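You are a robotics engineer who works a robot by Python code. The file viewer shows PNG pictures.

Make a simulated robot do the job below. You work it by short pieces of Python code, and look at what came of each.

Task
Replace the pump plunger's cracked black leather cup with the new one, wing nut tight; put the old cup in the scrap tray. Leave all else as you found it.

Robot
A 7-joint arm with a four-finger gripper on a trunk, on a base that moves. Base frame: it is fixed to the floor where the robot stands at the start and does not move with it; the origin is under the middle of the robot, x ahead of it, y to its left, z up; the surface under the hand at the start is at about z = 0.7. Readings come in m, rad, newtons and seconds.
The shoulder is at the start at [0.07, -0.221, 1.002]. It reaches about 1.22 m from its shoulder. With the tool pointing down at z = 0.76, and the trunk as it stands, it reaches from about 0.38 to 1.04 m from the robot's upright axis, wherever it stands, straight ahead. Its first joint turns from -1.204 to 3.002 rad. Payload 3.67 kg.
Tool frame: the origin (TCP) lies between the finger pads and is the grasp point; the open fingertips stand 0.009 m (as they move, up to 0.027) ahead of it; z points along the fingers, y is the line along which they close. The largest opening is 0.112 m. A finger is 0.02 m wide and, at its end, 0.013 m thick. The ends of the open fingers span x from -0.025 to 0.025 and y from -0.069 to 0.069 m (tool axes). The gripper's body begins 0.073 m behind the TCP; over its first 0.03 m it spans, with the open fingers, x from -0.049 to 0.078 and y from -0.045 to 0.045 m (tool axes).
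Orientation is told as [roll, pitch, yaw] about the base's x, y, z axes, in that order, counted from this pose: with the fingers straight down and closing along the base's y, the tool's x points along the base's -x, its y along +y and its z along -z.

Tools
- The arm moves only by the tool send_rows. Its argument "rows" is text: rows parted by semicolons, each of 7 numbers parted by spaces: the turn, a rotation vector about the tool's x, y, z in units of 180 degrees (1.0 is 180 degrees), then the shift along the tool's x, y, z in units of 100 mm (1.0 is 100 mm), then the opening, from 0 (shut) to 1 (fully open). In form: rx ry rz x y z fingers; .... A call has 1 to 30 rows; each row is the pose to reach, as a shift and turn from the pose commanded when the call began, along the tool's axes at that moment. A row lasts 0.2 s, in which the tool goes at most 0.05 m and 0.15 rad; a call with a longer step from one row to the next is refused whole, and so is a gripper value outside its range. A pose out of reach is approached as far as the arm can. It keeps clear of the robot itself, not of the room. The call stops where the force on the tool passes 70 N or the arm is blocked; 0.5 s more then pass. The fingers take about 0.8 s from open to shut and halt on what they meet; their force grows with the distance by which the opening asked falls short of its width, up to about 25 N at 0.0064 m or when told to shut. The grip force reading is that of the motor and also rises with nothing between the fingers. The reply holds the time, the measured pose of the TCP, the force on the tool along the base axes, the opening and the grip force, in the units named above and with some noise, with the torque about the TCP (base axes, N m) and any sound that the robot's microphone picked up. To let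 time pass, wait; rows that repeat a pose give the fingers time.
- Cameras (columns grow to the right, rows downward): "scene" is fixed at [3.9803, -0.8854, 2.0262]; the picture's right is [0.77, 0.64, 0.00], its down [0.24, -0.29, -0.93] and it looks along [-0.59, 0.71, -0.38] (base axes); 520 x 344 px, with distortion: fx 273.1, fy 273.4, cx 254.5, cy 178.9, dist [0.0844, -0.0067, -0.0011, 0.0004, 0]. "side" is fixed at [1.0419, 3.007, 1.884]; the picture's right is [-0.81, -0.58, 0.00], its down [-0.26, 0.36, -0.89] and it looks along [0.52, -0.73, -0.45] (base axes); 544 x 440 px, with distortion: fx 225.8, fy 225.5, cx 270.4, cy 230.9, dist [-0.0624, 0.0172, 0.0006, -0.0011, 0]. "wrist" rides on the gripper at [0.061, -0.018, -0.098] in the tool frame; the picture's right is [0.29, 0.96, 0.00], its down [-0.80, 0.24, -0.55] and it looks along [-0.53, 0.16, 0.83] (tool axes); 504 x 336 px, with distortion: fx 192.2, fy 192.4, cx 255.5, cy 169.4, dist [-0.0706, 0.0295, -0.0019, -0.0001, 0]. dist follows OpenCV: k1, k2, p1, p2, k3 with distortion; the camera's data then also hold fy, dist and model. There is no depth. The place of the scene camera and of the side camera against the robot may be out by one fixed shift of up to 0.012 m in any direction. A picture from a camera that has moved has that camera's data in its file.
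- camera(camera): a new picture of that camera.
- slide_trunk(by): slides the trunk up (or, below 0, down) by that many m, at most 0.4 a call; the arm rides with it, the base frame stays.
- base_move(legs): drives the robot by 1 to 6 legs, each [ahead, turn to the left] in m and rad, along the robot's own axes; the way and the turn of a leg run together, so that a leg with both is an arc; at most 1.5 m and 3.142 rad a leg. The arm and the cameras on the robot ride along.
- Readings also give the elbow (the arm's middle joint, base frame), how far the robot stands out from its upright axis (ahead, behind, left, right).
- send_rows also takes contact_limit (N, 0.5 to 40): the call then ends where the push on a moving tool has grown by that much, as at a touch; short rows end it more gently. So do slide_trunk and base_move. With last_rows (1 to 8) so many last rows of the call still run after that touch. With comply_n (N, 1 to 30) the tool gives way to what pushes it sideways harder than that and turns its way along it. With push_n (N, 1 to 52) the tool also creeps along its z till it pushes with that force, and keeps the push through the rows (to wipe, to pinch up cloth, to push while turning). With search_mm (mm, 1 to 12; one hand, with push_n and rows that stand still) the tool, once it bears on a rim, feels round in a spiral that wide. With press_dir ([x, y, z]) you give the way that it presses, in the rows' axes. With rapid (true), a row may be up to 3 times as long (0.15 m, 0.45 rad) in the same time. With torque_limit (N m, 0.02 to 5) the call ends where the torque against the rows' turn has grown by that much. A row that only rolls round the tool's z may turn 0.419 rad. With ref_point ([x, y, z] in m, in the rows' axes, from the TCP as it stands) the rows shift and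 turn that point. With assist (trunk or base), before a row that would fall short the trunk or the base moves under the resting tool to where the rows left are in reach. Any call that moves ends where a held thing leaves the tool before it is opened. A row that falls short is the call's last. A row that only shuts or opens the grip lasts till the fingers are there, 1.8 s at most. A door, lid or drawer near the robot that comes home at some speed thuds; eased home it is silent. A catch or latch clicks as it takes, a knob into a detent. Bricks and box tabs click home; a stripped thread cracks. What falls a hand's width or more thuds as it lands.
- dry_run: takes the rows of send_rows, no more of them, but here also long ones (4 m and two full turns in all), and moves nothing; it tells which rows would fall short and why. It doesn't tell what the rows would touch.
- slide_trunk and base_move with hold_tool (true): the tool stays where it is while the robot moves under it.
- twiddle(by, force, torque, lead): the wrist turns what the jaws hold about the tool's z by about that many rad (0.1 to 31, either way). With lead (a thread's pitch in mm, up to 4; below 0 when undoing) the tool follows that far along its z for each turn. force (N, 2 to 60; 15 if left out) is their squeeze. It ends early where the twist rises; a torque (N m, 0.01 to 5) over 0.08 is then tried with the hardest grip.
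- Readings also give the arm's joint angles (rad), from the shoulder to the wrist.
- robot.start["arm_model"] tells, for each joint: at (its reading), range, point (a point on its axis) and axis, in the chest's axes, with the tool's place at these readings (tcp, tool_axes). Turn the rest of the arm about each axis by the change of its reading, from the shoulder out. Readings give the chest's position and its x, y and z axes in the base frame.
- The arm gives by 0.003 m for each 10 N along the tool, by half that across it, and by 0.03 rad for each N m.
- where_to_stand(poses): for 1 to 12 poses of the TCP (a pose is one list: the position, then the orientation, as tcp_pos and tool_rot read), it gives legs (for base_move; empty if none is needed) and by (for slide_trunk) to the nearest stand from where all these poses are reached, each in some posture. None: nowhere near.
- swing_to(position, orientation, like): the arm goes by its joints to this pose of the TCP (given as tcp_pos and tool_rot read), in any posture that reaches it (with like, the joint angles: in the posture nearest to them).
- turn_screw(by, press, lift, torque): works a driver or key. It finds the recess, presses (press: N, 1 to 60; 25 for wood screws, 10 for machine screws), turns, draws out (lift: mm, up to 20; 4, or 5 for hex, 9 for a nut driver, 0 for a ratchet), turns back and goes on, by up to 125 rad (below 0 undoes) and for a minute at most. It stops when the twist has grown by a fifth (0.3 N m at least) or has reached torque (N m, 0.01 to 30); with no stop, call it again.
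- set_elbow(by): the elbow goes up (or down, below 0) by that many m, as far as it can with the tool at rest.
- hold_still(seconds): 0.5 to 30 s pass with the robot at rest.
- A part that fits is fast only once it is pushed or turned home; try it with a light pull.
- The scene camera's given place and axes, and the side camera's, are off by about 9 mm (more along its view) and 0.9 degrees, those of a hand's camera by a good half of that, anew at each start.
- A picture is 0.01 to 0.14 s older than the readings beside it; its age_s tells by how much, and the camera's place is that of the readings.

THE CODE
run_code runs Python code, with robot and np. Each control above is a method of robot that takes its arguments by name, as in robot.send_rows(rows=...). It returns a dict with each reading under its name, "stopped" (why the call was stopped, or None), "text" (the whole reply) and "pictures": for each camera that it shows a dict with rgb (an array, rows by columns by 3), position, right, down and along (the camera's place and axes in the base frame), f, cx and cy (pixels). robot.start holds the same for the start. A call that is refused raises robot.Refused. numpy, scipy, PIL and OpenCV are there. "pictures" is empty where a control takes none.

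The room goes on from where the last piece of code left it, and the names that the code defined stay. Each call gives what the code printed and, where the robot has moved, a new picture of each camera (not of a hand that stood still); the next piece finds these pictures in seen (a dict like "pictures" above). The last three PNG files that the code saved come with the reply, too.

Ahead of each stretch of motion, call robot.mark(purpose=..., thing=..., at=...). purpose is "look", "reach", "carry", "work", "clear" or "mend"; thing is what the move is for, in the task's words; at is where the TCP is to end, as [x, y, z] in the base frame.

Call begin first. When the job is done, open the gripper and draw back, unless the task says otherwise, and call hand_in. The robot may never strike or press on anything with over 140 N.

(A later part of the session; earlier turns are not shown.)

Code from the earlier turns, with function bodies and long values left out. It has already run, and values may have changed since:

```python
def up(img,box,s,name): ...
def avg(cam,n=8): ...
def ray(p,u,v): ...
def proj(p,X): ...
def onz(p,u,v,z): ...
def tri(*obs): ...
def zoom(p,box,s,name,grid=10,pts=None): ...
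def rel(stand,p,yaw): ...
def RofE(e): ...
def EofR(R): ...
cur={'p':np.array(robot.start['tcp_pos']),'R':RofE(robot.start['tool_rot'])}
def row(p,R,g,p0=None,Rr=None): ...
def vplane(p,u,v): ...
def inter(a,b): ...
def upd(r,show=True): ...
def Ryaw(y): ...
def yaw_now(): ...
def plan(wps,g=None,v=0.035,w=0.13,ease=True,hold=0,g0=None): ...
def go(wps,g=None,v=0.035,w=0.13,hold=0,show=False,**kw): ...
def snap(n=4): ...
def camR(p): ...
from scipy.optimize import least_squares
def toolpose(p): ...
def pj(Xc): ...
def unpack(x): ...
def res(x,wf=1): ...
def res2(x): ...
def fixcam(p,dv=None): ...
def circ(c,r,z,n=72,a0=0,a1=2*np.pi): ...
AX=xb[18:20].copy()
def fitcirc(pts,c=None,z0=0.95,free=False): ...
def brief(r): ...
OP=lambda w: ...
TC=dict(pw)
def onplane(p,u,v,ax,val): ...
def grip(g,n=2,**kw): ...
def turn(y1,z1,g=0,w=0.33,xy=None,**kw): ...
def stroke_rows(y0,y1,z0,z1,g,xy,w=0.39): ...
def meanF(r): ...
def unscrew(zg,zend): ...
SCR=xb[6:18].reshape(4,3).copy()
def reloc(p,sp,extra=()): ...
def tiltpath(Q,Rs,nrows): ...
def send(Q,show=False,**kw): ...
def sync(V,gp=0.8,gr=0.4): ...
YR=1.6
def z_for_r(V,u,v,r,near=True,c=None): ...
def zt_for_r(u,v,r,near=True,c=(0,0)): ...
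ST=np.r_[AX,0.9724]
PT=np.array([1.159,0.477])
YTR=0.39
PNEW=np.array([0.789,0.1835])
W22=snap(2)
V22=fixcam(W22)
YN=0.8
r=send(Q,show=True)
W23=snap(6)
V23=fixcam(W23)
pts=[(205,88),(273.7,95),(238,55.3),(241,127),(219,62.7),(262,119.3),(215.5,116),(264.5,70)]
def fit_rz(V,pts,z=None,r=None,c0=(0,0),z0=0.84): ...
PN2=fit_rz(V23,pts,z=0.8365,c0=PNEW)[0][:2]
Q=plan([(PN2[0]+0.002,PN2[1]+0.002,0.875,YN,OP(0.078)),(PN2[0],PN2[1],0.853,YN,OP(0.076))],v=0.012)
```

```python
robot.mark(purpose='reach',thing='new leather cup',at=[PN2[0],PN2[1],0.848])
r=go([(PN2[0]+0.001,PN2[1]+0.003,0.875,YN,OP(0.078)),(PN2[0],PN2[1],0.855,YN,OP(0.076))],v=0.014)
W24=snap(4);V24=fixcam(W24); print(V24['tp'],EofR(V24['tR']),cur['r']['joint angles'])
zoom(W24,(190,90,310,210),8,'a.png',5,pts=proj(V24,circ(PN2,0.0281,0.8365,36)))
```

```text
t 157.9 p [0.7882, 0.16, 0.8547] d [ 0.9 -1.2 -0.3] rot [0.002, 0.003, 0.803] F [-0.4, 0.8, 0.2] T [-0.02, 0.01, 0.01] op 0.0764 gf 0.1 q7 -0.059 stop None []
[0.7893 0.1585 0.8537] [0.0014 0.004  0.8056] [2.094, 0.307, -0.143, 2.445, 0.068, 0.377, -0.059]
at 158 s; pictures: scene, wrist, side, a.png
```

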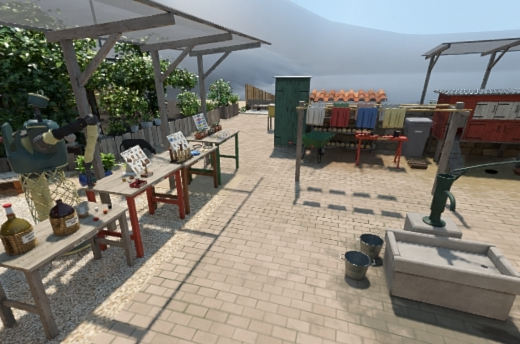

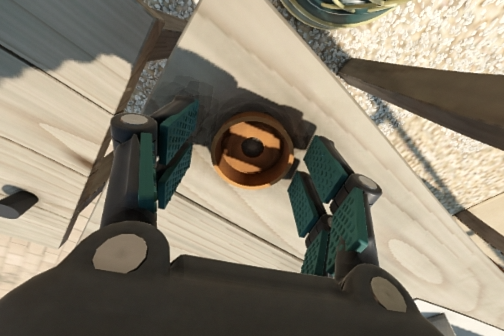

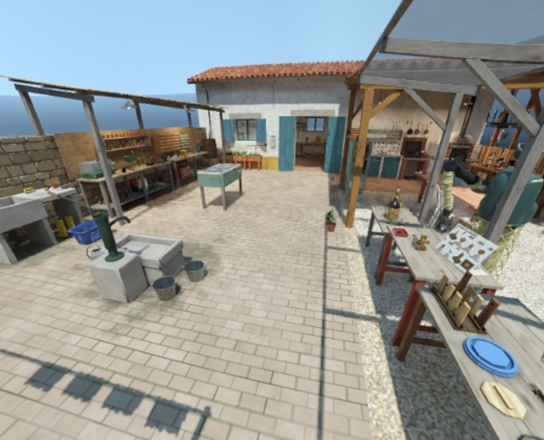

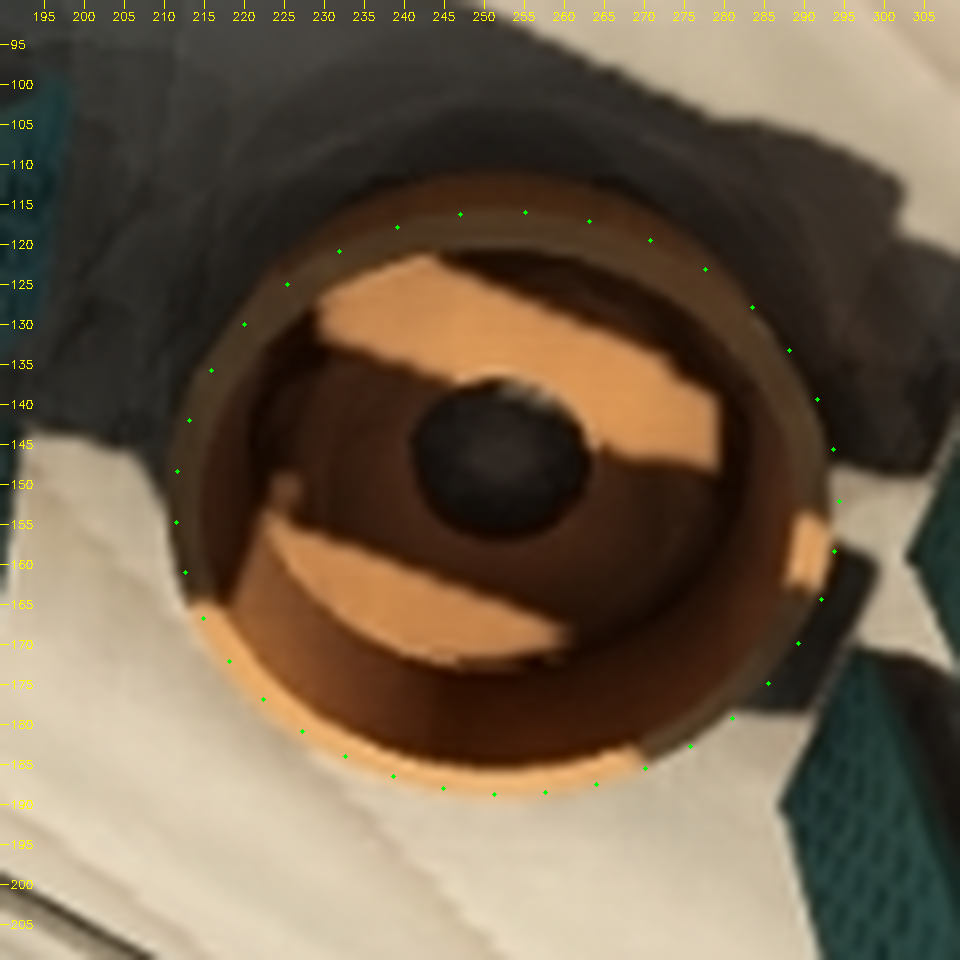

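```python
c,e=fit_rz(TC,[(210.3,152),(293.5,152),(252,116),(251,189.2),(213,165),(271,185)],r=0.0283,z0=0.018); print(c,e)
d=V24['tR']@np.array([c[0],c[1],0]); print(d)
tgt=cur['p']+d; 
r=go([(tgt[0],tgt[1],0.8485,YN,OP(0.07))],v=0.004)
grip(OP(0.045),2)
robot.mark(purpose='carry',thing='new leather cup',at=[AX[0],AX[1],0.921])
go([(tgt[0]+0.006,tgt[1]+0.012,0.885,YN+0.03),(0.86,0.37,0.98,1.15),(0.94,0.62,1.03,1.53),(AX[0],AX[1],1.016,YR)],v=0.044)
W25=snap(8);V25=fixcam(W25); print(V25['tp'],EofR(V25['tR']),proj(V25,SCR),proj(V25,ST))
zoom(W25,(190,45,310,205),7,'a.png',5)
```

```text
[-0.0012  0.0027  0.0175] [-0.01 -0.04  0.07  0.17 -0.08 -0.11]
[-0.0011  0.0028 -0.    ]
t 158.7 p [0.7864, 0.1621, 0.8499] d [ 0.2 -1.9  1.4] rot [-0.001, -0.009, 0.804] F [-0.3, 0.7, 0.8] T [-0.03, -0.05, 0.02] op 0.0699 gf 0.0 q7 -0.056 stop None []
t 159.5 p [0.7866, 0.1621, 0.8499] d [ 0.4 -1.9  1.4] rot [-0.001, -0.009, 0.804] F [0.0, 0.3, 0.5] T [-0.04, 0.01, 0.01] op 0.0545 gf 23.2 q7 -0.056 stop None ['mean force: [0.14, -0.04, 0.93]']
t 163.9 p [0.9627, 0.6907, 1.016] d [ 1.6 -2.9  0. ] rot [-0.008, -0.001, 1.606] F [0.2, 0.3, 1.2] T [0.05, 0.03, 0.02] op 0.0545 gf 23.0 q7 -0.424 stop None []
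[0.9637 0.691  1.0138] [-0.0082 -0.0013  1.6039] [[278.68    61.0708]
 [223.5496  64.7566]
 [279.2439 135.8166]
 [233.833  138.6436]] [[252.0184 143.1474]]
at 164 s; pictures: scene, wrist, side, a.png
```

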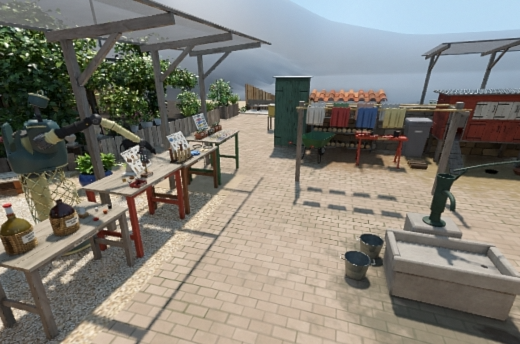

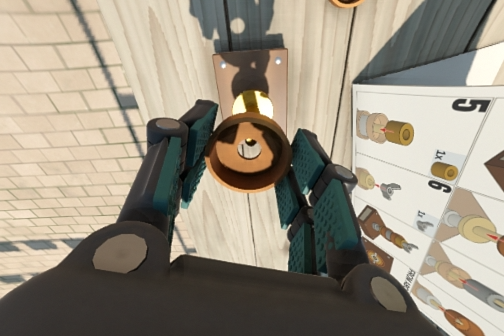

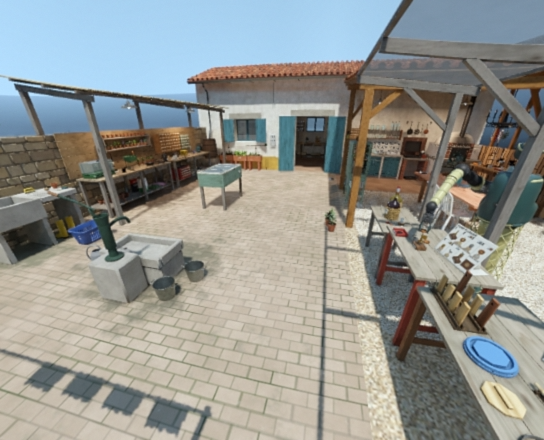

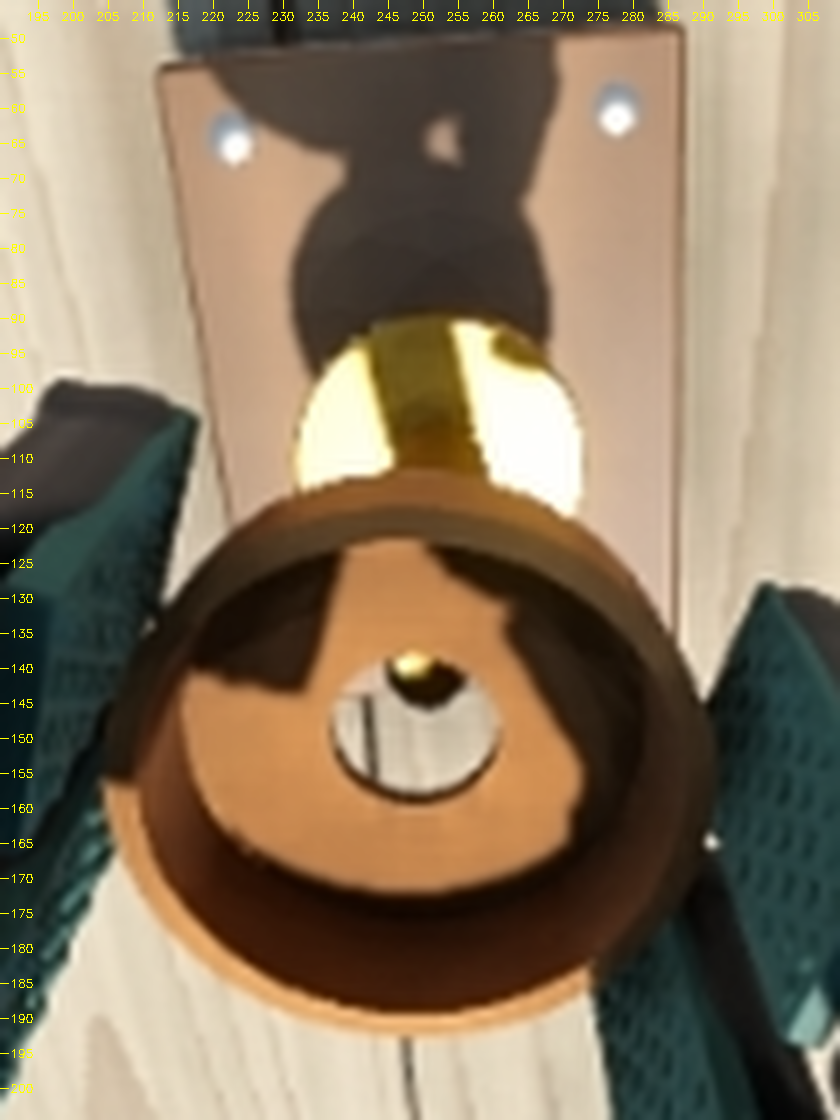

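```python
V25=reloc(W25,{0:(277.6,60.2),1:(222.6,64.2)},[(ST,(250.7,140.5))]); print(V25['tp'],EofR(V25['tR']))
sync(V25,0.9,0.5)
r=go([(AX[0],AX[1],0.996,YR)],v=0.006,contact_limit=4)
W26=snap(8);V26=fixcam(W26); print(V26['tp'],EofR(V26['tR']))
g=(255*(W26['rgb']/255.)**0.6).astype(np.uint8)
zoom(g,(225,125,275,175),18,'a.png',5)
```

```text
reloc [-0.0032 -0.0003 -0.0016 -0.0014  0.0008  0.0024] [-0.15  0.02  0.17 -0.19 -0.    0.13]
[0.9623 0.6918 1.0162] [-0.0084  0.0019  1.6023]
t 165.7 p [0.9613, 0.6951, 0.9964] d [0.2 1.5 0.4] rot [0.002, 0.001, 1.603] F [-1.0, 0.4, 0.0] T [-0.03, 0.01, 0.02] op 0.0545 gf 22.9 q7 -0.424 stop None []
[0.9623 0.6927 0.9953] [0.0043 0.0015 1.6016]
at 166 s; pictures: scene, wrist, side, a.png
```

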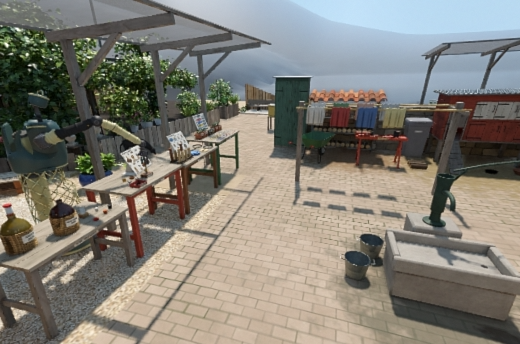

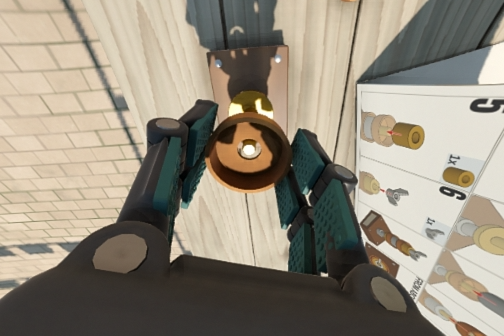

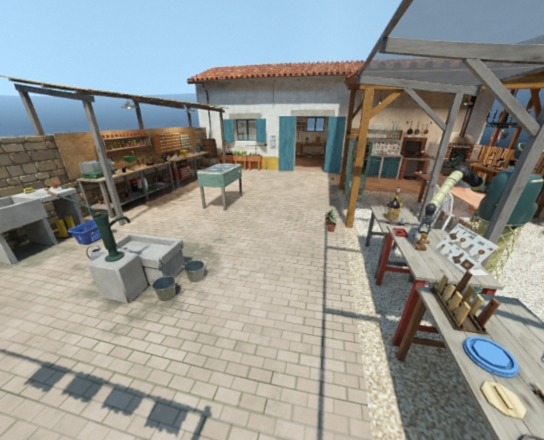

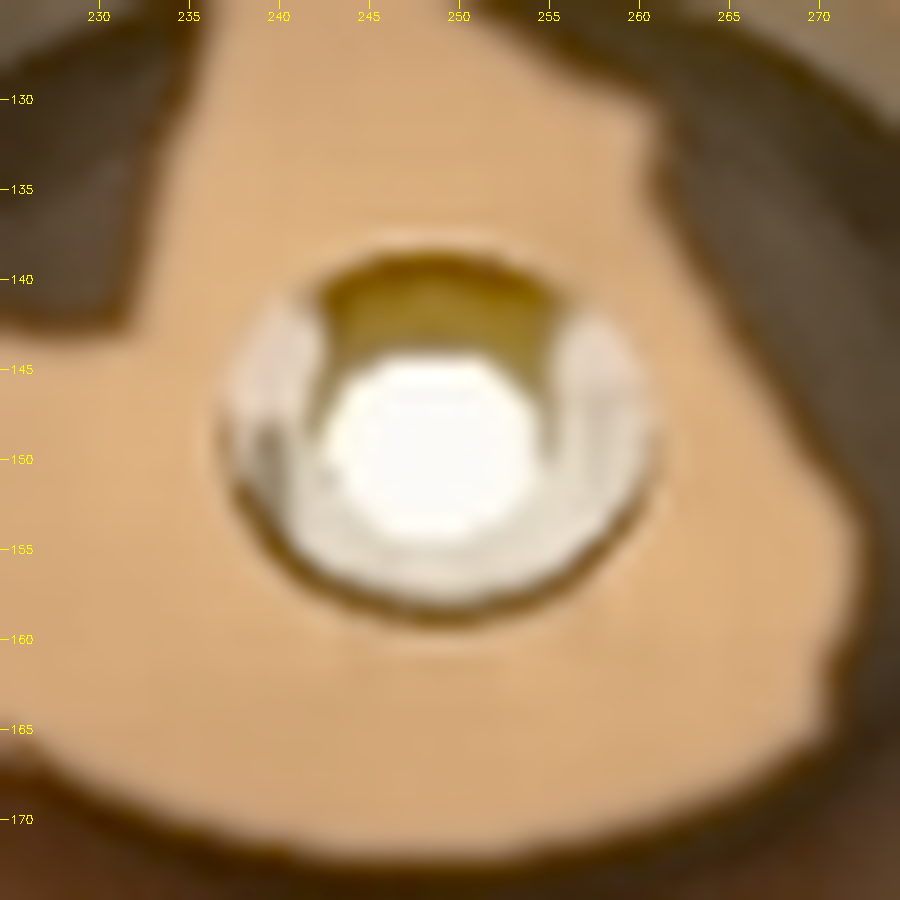

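```python
r=go([(AX[0]-0.0002,AX[1]-0.0002,0.917,YR)],v=0.005,contact_limit=6)
W27=snap(4);V27=fixcam(W27); print(V27['tp'],EofR(V27['tR']),cur['p'])
zoom(W27,(180,70,320,240),5,'a.png',10)
```

```text
t 169.7 p [0.9611, 0.6943, 0.9227] d [0.2 0.9 0. ] rot [-0.001, 0.001, 1.603] F [3.4, -0.1, 1.1] T [-0.02, -0.07, -0.02] op 0.0545 gf 22.6 q7 -0.422 stop stopped in row 17: the force on the tool changed by as much as was asked; the commanded pose now lies on the row's line, as far along as the tool got []
[0.9622 0.6949 0.9221] [-0.0015  0.0027  1.6018] [0.9609 0.6934 0.9227]
at 170 s; pictures: scene, wrist, side, a.png
```

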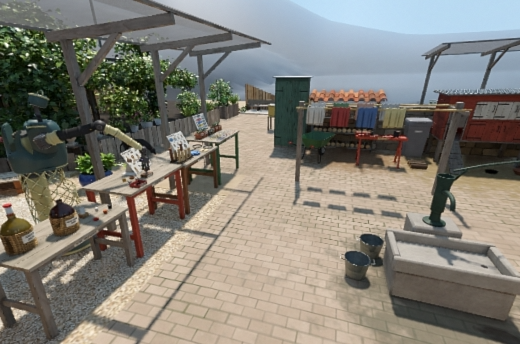

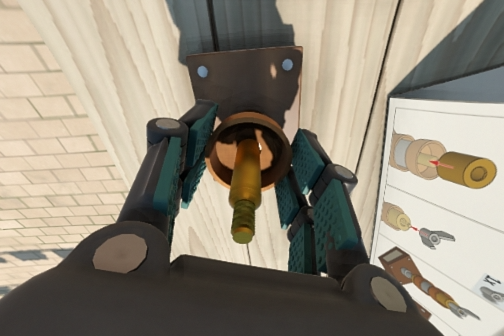

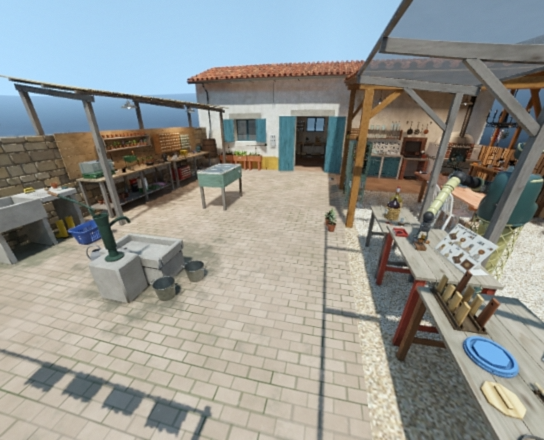

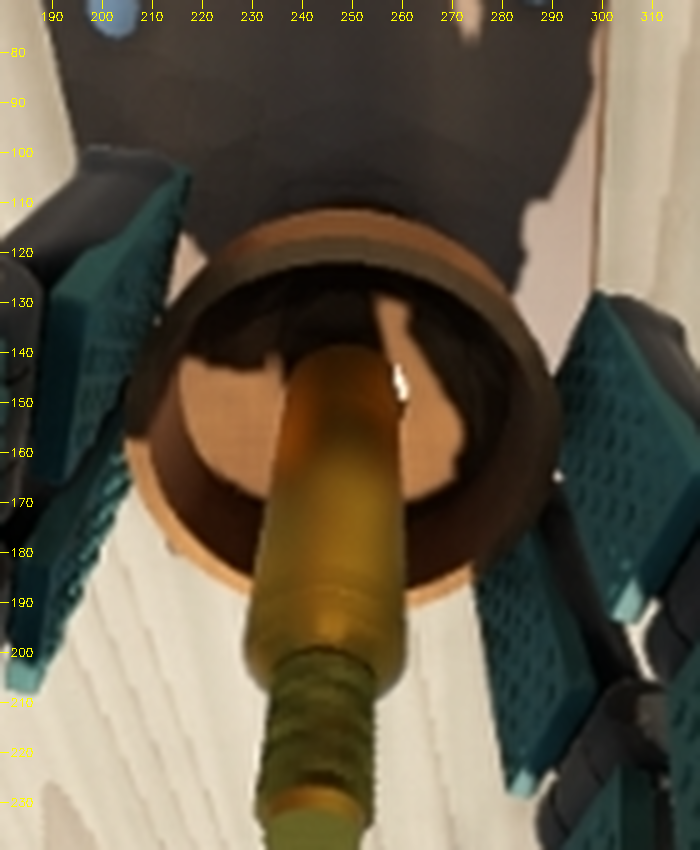

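```python
robot.mark(purpose='clear',thing='new leather cup',at=[AX[0],AX[1],0.96])
grip(OP(0.072),1)
robot.mark(purpose='reach',thing='grey spacer',at=[1.001,0.5497,0.8625])
go([(AX[0],AX[1]-0.002,0.958,YR,OP(0.072)),(0.97,0.64,0.975,YR,OP(0.066)),(0.997,0.562,0.93,YR,OP(0.06)),(1.001,0.5497,0.893,YR,OP(0.06))],v=0.032)
W28=snap(4);V28=fixcam(W28); print(V28['tp'],EofR(V28['tR']))
zoom(W28,(190,70,310,190),8,'a.png',5,pts=proj(V28,circ([1.001,0.5497],0.0212,0.8495,36)))
```

```text
t 170.3 p [0.9583, 0.6948, 0.9223] d [-2.6  1.4 -0.4] rot [-0.001, 0.001, 1.603] F [-0.3, -0.2, -0.5] T [0.02, 0.02, 0.0] op 0.0717 gf 0.0 q7 -0.422 stop None ['mean force: [0.79, -0.21, 0.3]']
t 172.4 p [1.0008, 0.5502, 0.8908] d [-0.2  0.5 -2.2] rot [0.002, -0.005, 1.602] F [-0.4, 0.4, -0.5] T [-0.02, 0.0, -0.05] op 0.0601 gf 0.2 q7 -0.497 stop None []
[1.0006 0.5481 0.8906] [ 0.0034 -0.0037  1.6021]
at 172 s; pictures: scene, wrist, side, a.png
```

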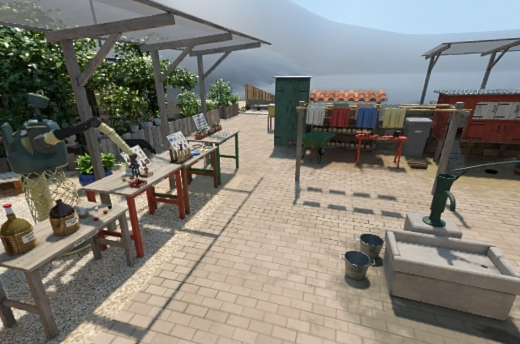

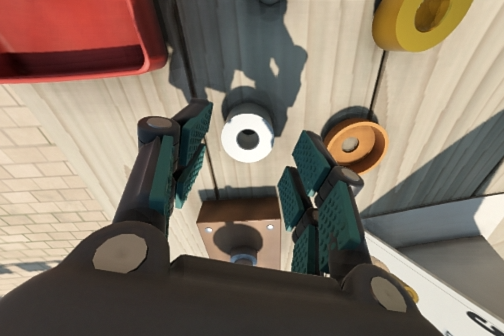

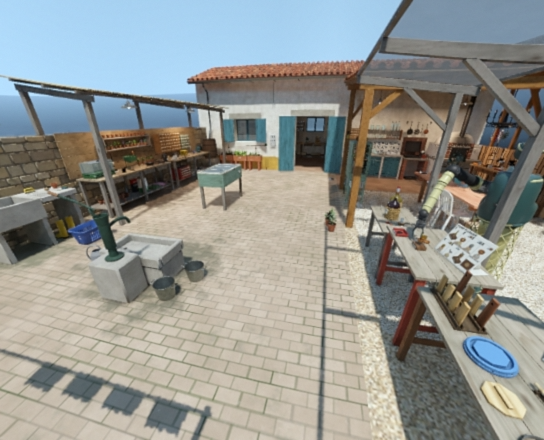

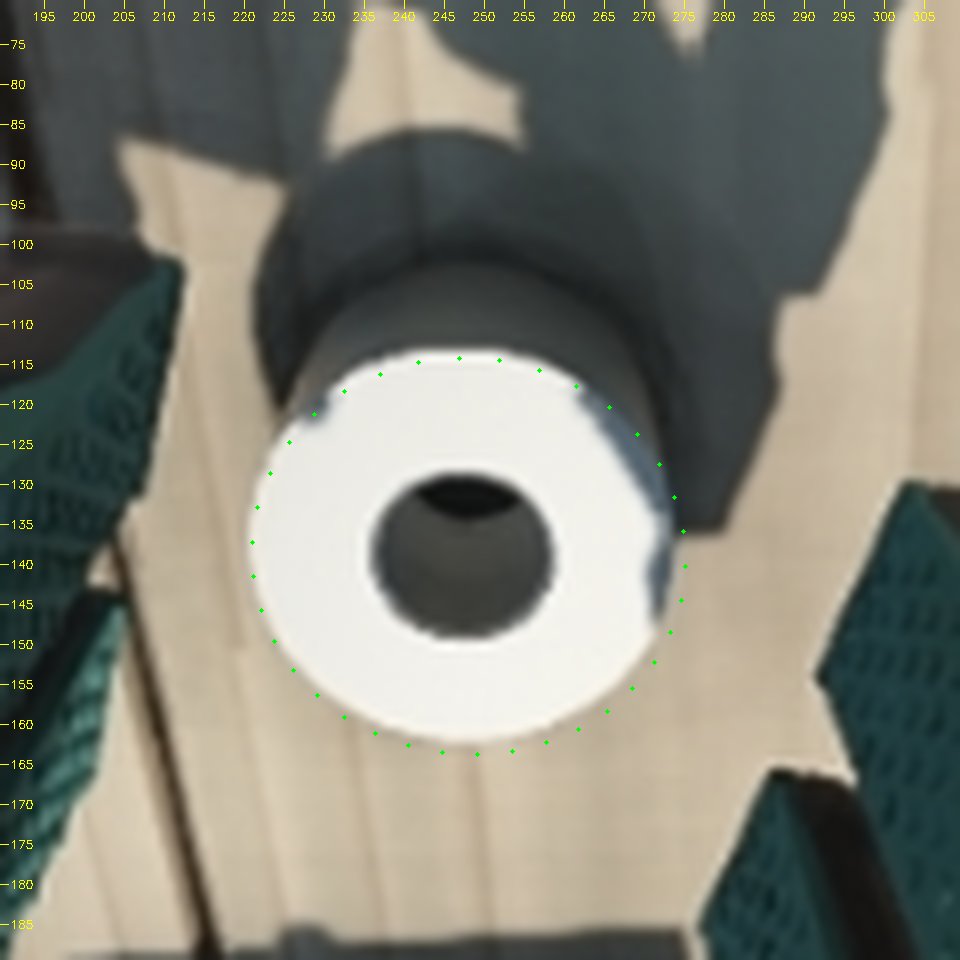

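```python
c,e=fit_rz(TC,[(220.7,137),(273.8,138),(247,113),(247.5,162.3)],r=0.0211,z0=0.04); print(c,e)
c2=onplane(TC,247.3,139,2,0.0415); print(c2)
d=V28['tR']@np.array([c2[0],c2[1],0]); print(d)
sync(V28,0.8,0.3); tgt=cur['p']+d; print(tgt)
r=go([(tgt[0],tgt[1],0.862,YR,OP(0.054))],v=0.009)
grip(0,2)
robot.mark(purpose='carry',thing='grey spacer',at=[AX[0],AX[1],0.941])
go([(tgt[0],tgt[1]+0.002,0.90,YR),(0.99,0.585,0.985,YR),(0.968,0.668,1.036,YR),(AX[0],AX[1],1.028,YR)],v=0.036)
W29=snap(8);V29=fixcam(W29); print(V29['tp'],EofR(V29['tR']),proj(V29,SCR),proj(V29,ST))
zoom(W29,(190,45,310,205),7,'a.png',5)
```

```text
[-0.0015 -0.0014  0.0433] [-0.1  -0.1   0.1   0.09]
[-0.0003 -0.0017  0.0415]
[ 0.0017  0.0003 -0.    ]
[1.0024 0.5496 0.8912]
t 173.6 p [1.0018, 0.55, 0.8655] d [-0.6  0.4  3.5] rot [0.004, -0.004, 1.602] F [0.4, -0.3, 0.4] T [0.01, 0.01, -0.02] op 0.0545 gf 0.0 q7 -0.501 stop None []
t 174.6 p [1.0018, 0.5501, 0.8652] d [-0.6  0.5  3.2] rot [0.006, -0.001, 1.604] F [1.8, 0.8, 1.5] T [0.02, 0.0, 0.02] op 0.04 gf 24.9 q7 -0.503 stop None ['mean force: [0.31, 0.6, 0.67]']
t 176.9 p [0.9603, 0.6941, 1.0306] d [-0.8  0.5  2.6] rot [0.006, -0.001, 1.604] F [0.1, 0.0, -2.3] T [0.01, 0.01, 0.0] op 0.04 gf 25.3 q7 -0.426 stop None []
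[0.9618 0.6943 1.0283] [ 0.0055 -0.0023  1.603 ] [[275.2968  56.0144]
 [222.4481  59.7223]
 [276.4674 128.8095]
 [232.652  131.8599]] [[250.5904 131.2843]]
at 177 s; pictures: scene, wrist, side, a.png
```

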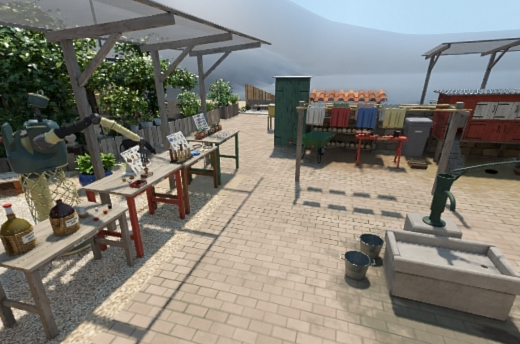

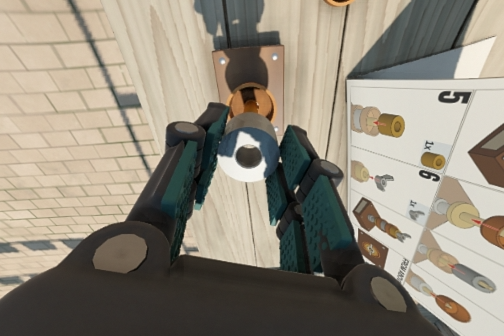

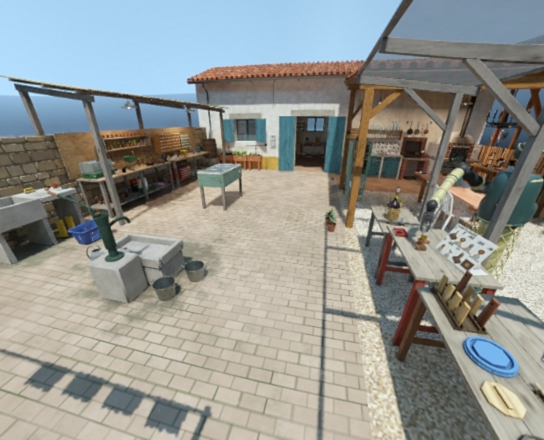

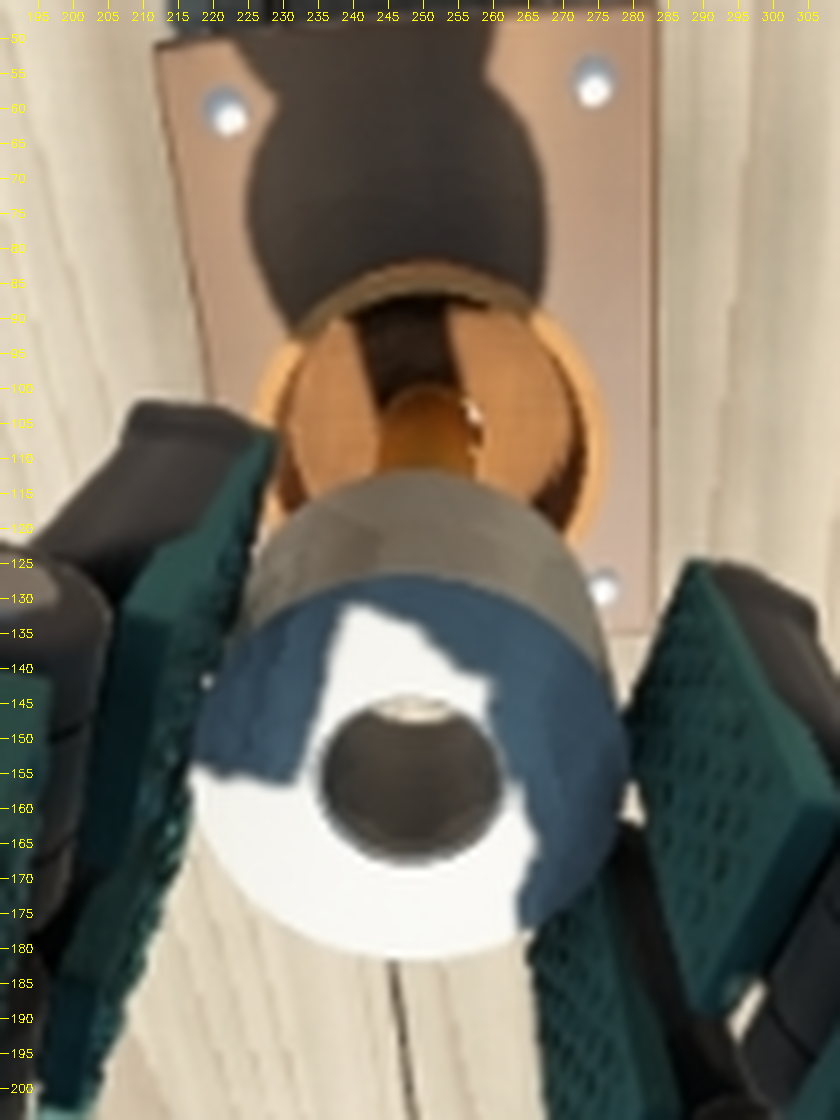

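```python
V29=reloc(W29,{0:(274.3,56.2),1:(221.8,60.4),2:(275.5,128.6)}); print(V29['tp'],EofR(V29['tR']))
ch=onplane(TC,248.2,156,2,0.0138); print(ch, V29['tp']+V29['tR']@np.array([ch[0],ch[1],0.044]))
sync(V29,0.9,0.5)
r=go([(AX[0],AX[1],0.937,YR)],v=0.005,contact_limit=6)
W30=snap(4);V30=fixcam(W30); print(V30['tp'],EofR(V30['tR']),cur['p'])
zoom(W30,(180,70,320,240),5,'a.png',10)
```

```text
reloc [-0.0001  0.0007 -0.0013 -0.0007 -0.0009  0.0018] [-0.08  0.19 -0.03 -0.24  0.15  0.07]
[0.9611 0.6934 1.0301] [ 0.0063 -0.0022  1.6017]
[ 0.0007 -0.0004  0.0138] [0.9612 0.6928 0.9861]
t 181.5 p [0.9614, 0.6942, 0.9416] d [0.3 0.6 0. ] rot [0.006, -0.001, 1.604] F [1.5, -0.4, -1.5] T [0.02, -0.03, 0.0] op 0.04 gf 24.4 q7 -0.428 stop stopped in row 20: the force on the tool changed by as much as was asked; the commanded pose now lies on the row's line, as far along as the tool got []
[0.9622 0.6933 0.9407] [0.003  0.0001 1.6025] [0.9611 0.6936 0.9416]
at 181 s; pictures: scene, wrist, side, a.png
```

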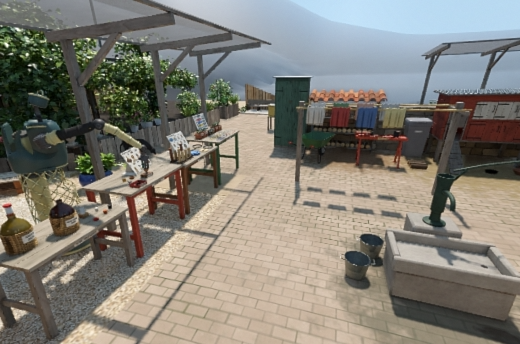

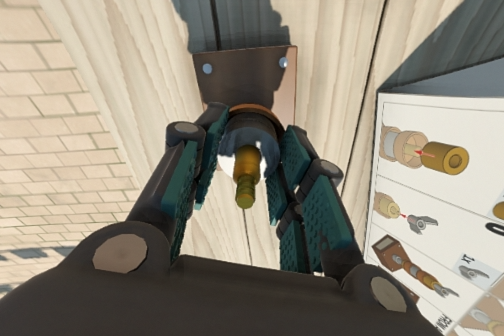

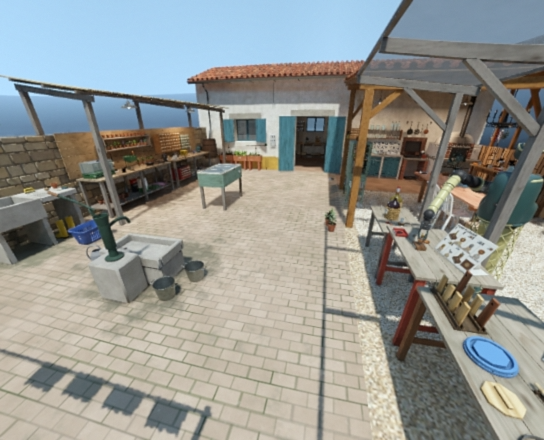

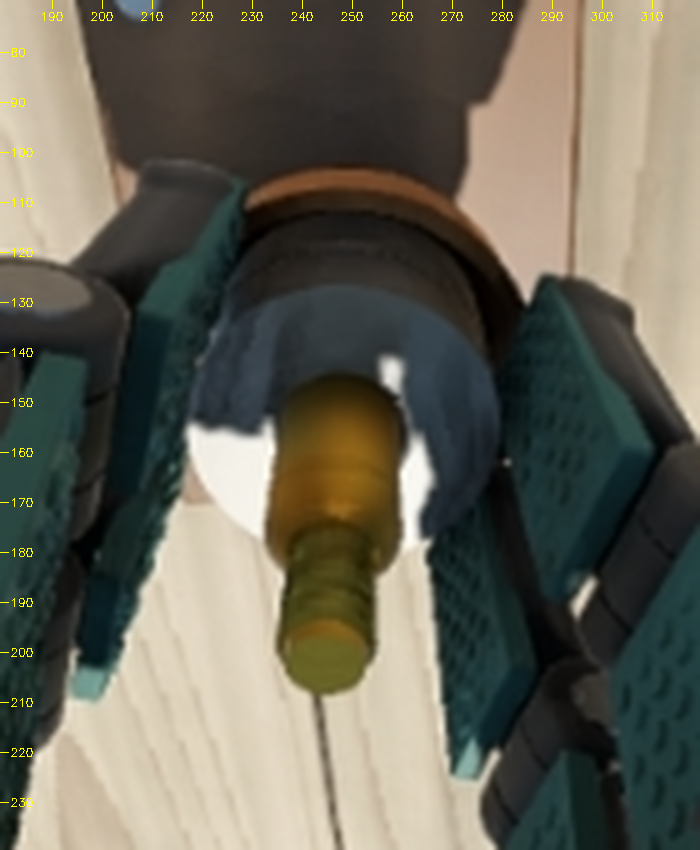

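```python
robot.mark(purpose='clear',thing='grey spacer',at=[AX[0],AX[1],0.975])
grip(OP(0.06),1)
robot.mark(purpose='reach',thing='upper leather cup',at=[0.9035,0.5353,0.848])
go([(AX[0],AX[1]-0.002,0.972,YR,OP(0.066)),(0.946,0.64,0.985,YR,OP(0.076)),(0.909,0.55,0.925,YR,OP(0.076)),(0.9035,0.5353,0.882,YR,OP(0.076))],v=0.032)
W31=snap(4);V31=fixcam(W31); print(V31['tp'],EofR(V31['tR']))
zoom(W31,(190,70,310,190),8,'a.png',5,pts=proj(V31,circ([0.9035,0.5353],0.0283,0.8365,36)))
```

```text
t 182.0 p [0.9602, 0.6941, 0.9435] d [-0.9  0.5  1.9] rot [0.006, -0.001, 1.604] F [0.3, -0.9, 0.8] T [-0.04, -0.02, -0.03] op 0.0602 gf 0.1 q7 -0.428 stop None ['mean force: [0.34, 0.04, -0.68]']
t 184.3 p [0.9024, 0.5361, 0.883] d [-1.1  0.8  1. ] rot [-0.003, -0.001, 1.594] F [-0.2, -0.7, 0.6] T [0.01, 0.01, 0.0] op 0.0752 gf 0.1 q7 -0.387 stop None []
[0.902  0.5357 0.8829] [-0.003  -0.0001  1.5949]
at 184 s; pictures: scene, wrist, side, a.png
```

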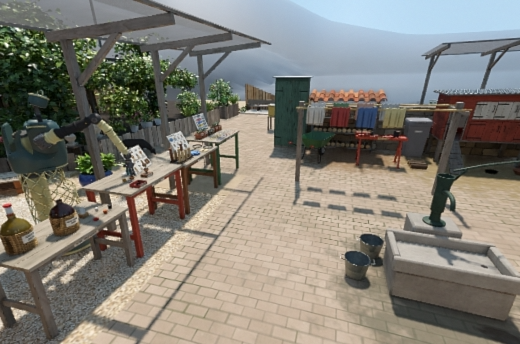

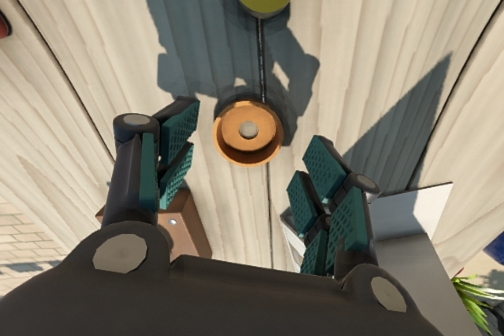

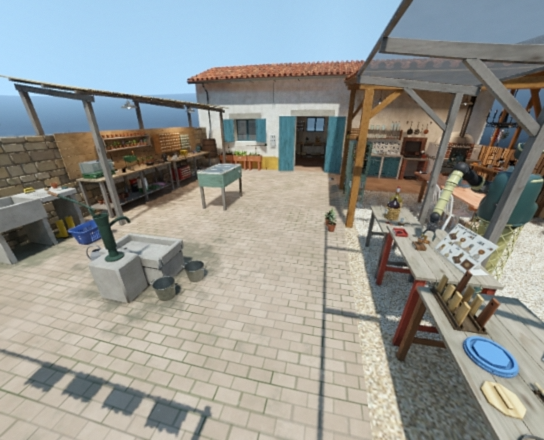

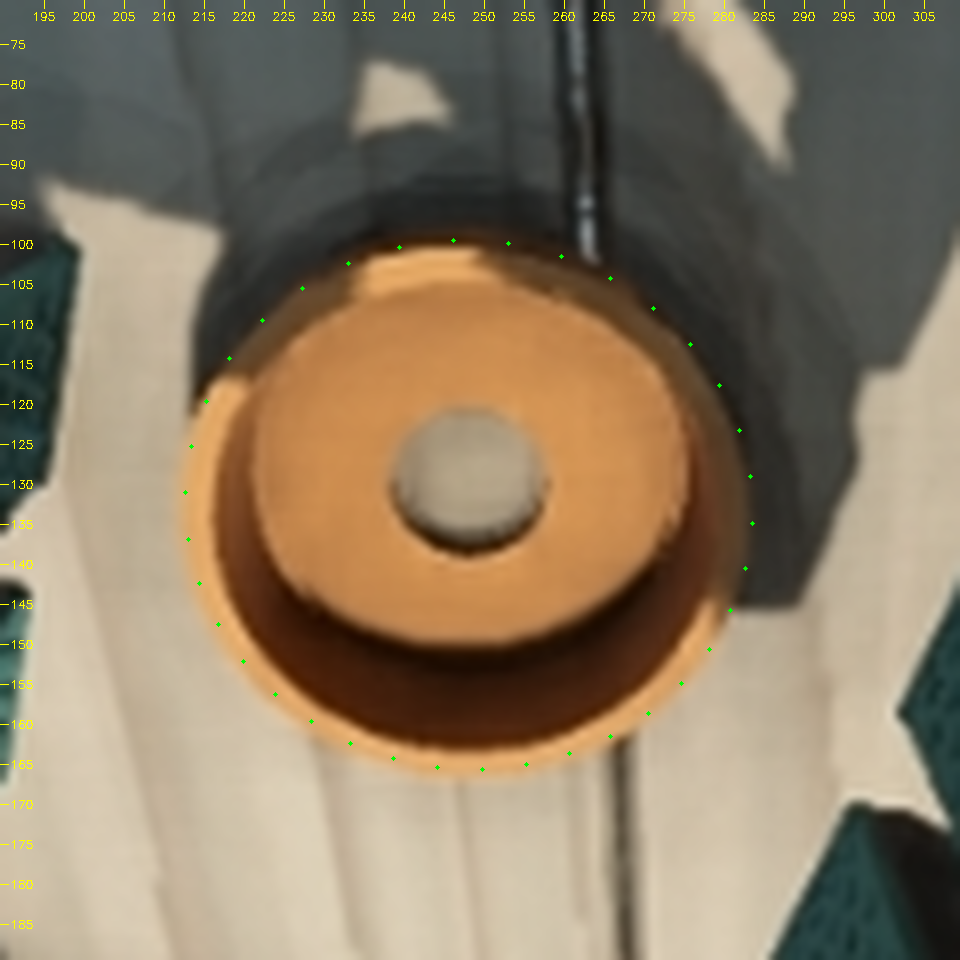

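```python
c,e=fit_rz(TC,[(212,132),(283,133),(245,100.3),(248,166.2)],r=0.0283,z0=0.046); print(c,e)
d=V31['tR']@np.array([c[0],c[1],0]); print(d)
sync(V31,0.8,0.3); tgt=cur['p']+d; print(tgt)
r=go([(tgt[0],tgt[1],0.8485,YR,OP(0.07))],v=0.01)
grip(OP(0.045),2)
robot.mark(purpose='carry',thing='upper leather cup',at=[AX[0],AX[1],0.955])
go([(tgt[0],tgt[1]+0.002,0.885,YR),(0.917,0.575,0.97,YR),(0.952,0.668,1.02,YR),(AX[0],AX[1],1.012,YR)],v=0.036)
W32=snap(8);V32=fixcam(W32); print(V32['tp'],EofR(V32['tR']),proj(V32,SCR),proj(V32,ST))
zoom(W32,(190,45,310,205),7,'a.png',5)
```

```text
[-0.0001 -0.0017  0.046 ] [ 0.03  0.02 -0.03 -0.02]
[0.0017 0.0001 0.    ]
[0.9041 0.5359 0.8827]
t 185.5 p [0.9037, 0.5373, 0.8494] d [-0.4  1.4  0.9] rot [0.0, 0.002, 1.597] F [0.0, 1.0, 0.2] T [-0.01, 0.02, -0.06] op 0.071 gf 0.0 q7 -0.389 stop None []
t 186.3 p [0.904, 0.5373, 0.8497] d [-0.1  1.4  1.2] rot [0.0, 0.002, 1.597] F [-0.6, -0.1, 0.5] T [-0.02, 0.03, 0.0] op 0.0543 gf 21.9 q7 -0.391 stop None ['mean force: [0.05, -0.25, 1.09]']
t 188.7 p [0.9606, 0.6934, 1.014] d [-0.5 -0.2  2. ] rot [-0.002, 0.001, 1.597] F [-0.4, 0.2, 0.7] T [0.01, 0.01, 0.01] op 0.0543 gf 21.5 q7 -0.417 stop None []
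[0.962  0.6936 1.0127] [-0.001   0.0019  1.5962] [[276.8416  58.1319]
 [221.1733  62.4298]
 [278.2725 134.0041]
 [232.4786 137.3547]] [[250.5224 140.2836]]
at 189 s; pictures: scene, wrist, side, a.png
```

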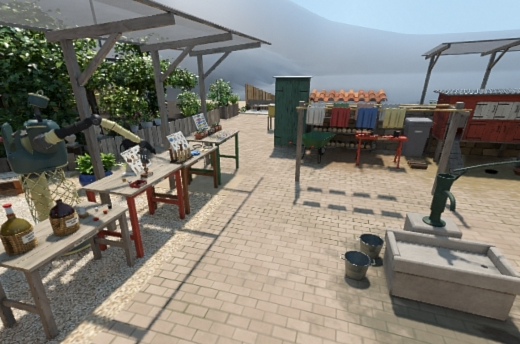

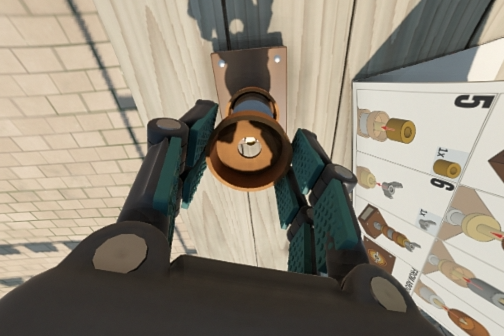

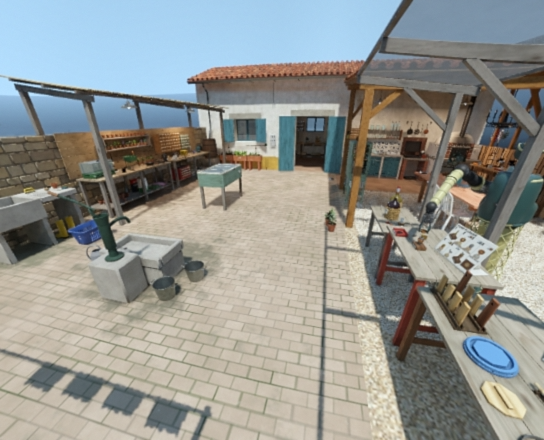

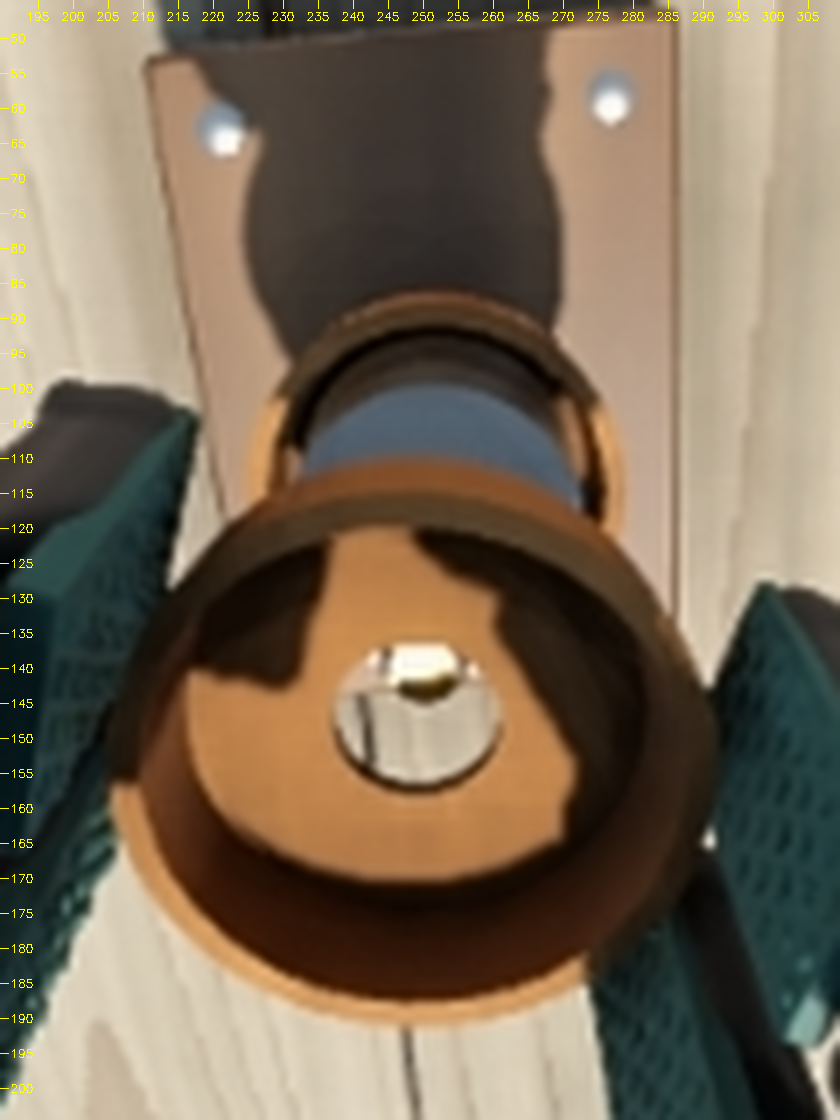

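```python
V32=reloc(W32,{0:(276.7,58.5),1:(221.2,62.8)},[(ST,(250.4,139.7))]); print(V32['tp'],EofR(V32['tR']))
c,e=fit_rz(TC,[(204.8,153),(292.2,154),(248,114.5),(249,191)],r=0.0283,z0=0.012); print(c,e)
ch=onplane(TC,249.2,147,2,0.0265); hw=V32['tp']+V32['tR']@ch; print(ch,hw)
sync(V32,0.9,0.4)
tgt=cur['p'][:2]+(AX-hw[:2]); print(tgt)
r=go([(tgt[0],tgt[1],1.0,YR),(tgt[0],tgt[1],0.951,YR)],v=0.005,contact_limit=6)
W33=snap(4);V33=fixcam(W33); print(V33['tp'],EofR(V33['tR']),cur['p'])
zoom(W33,(180,70,320,220),6,'a.png',10)
```

```text
reloc [-0.0019 -0.0007 -0.0001 -0.0001 -0.0001  0.0013] [-0.09 -0.04  0.09 -0.06  0.01  0.07]
[0.9619 0.6935 1.014 ] [-0.0016  0.0038  1.5961]
[ 0.0008 -0.0001  0.0119] [-0.01 -0.01  0.01  0.01]
[ 0.0009 -0.0001  0.0265] [0.962  0.6925 0.9875]
[0.9603 0.6946]
t 192.0 p [0.9603, 0.6959, 0.9579] d [0.  1.3 0. ] rot [-0.002, 0.002, 1.595] F [1.1, -2.4, 2.8] T [-0.06, -0.04, 0.01] op 0.0543 gf 21.7 q7 -0.415 stop stopped in row 14: the force on the tool changed by as much as was asked; the commanded pose now lies on the row's line, as far along as the tool got []
[0.9611 0.6951 0.9572] [-0.0017  0.0012  1.5976] [0.9603 0.6946 0.9579]
at 192 s; pictures: scene, wrist, side, a.png
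```

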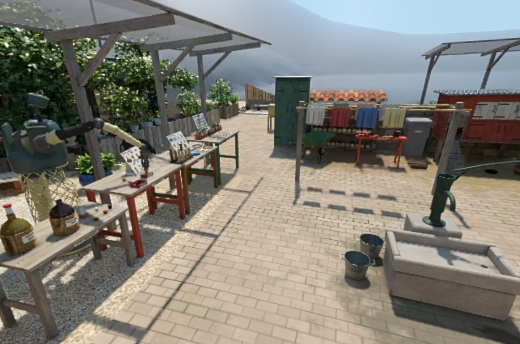

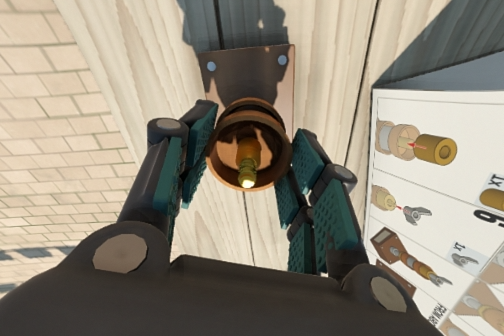

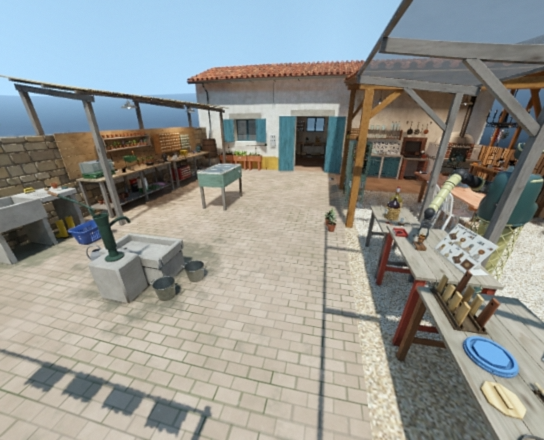

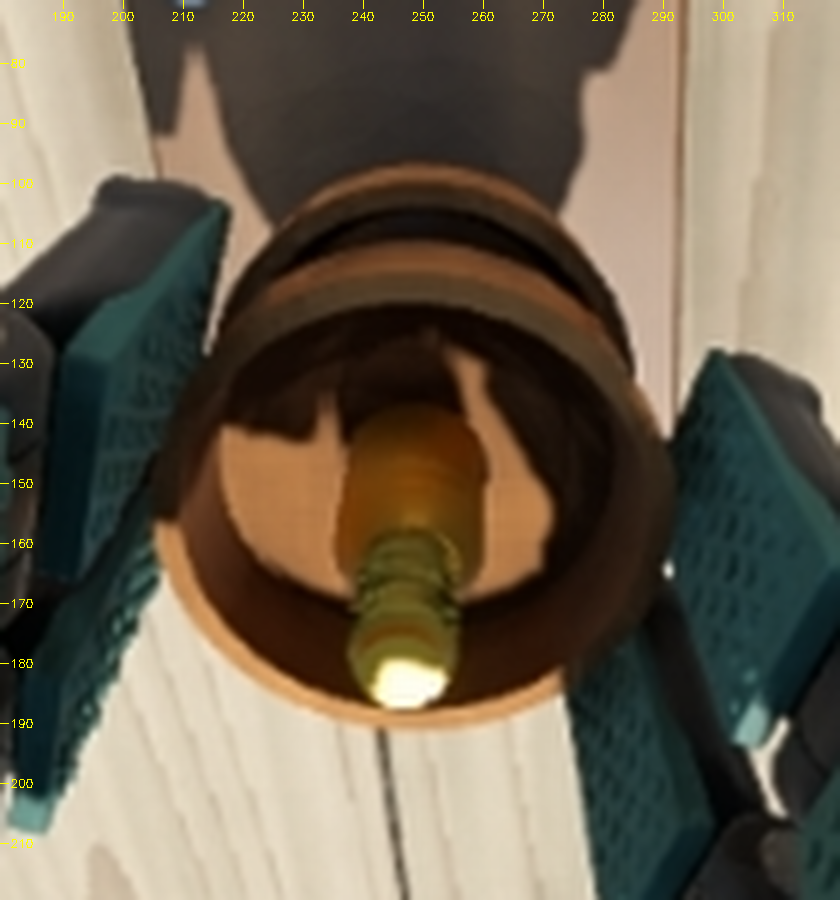

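```python
robot.mark(purpose='clear',thing='upper leather cup',at=[AX[0],AX[1],0.985])
grip(OP(0.072),1)
robot.mark(purpose='reach',thing='brass follower',at=[0.924,0.4395,0.864])
p=cur['p']
go([(p[0],p[1]-0.002,0.985,YR,OP(0.072)),(0.953,0.63,0.995,YR,OP(0.066)),(0.928,0.465,0.935,YR,OP(0.058)),(0.924,0.4395,0.893,YR,OP(0.058))],v=0.036)
W34=snap(4);V34=fixcam(W34); print(V34['tp'],EofR(V34['tR']))
zoom(W34,(190,70,310,190),8,'a.png',5,pts=proj(V34,circ([0.924,0.4395],0.0197,0.847,36)))
```

```text
t 192.5 p [0.9602, 0.6966, 0.9576] d [-0.1  2.  -0.3] rot [-0.002, 0.002, 1.597] F [-0.1, 0.8, -0.1] T [-0.03, 0.03, 0.01] op 0.0723 gf 0.0 q7 -0.414 stop None ['mean force: [0.48, -0.73, 0.97]']
t 195.0 p [0.9211, 0.4403, 0.8938] d [-2.9  0.8  0.8] rot [0.001, -0.005, 1.599] F [-0.2, 0.2, 0.0] T [0.0, 0.01, 0.01] op 0.0575 gf 0.1 q7 -0.438 stop None []
[0.9223 0.4396 0.8927] [ 0.0001 -0.005   1.5967]
at 195 s; pictures: scene, wrist, side, a.png
```

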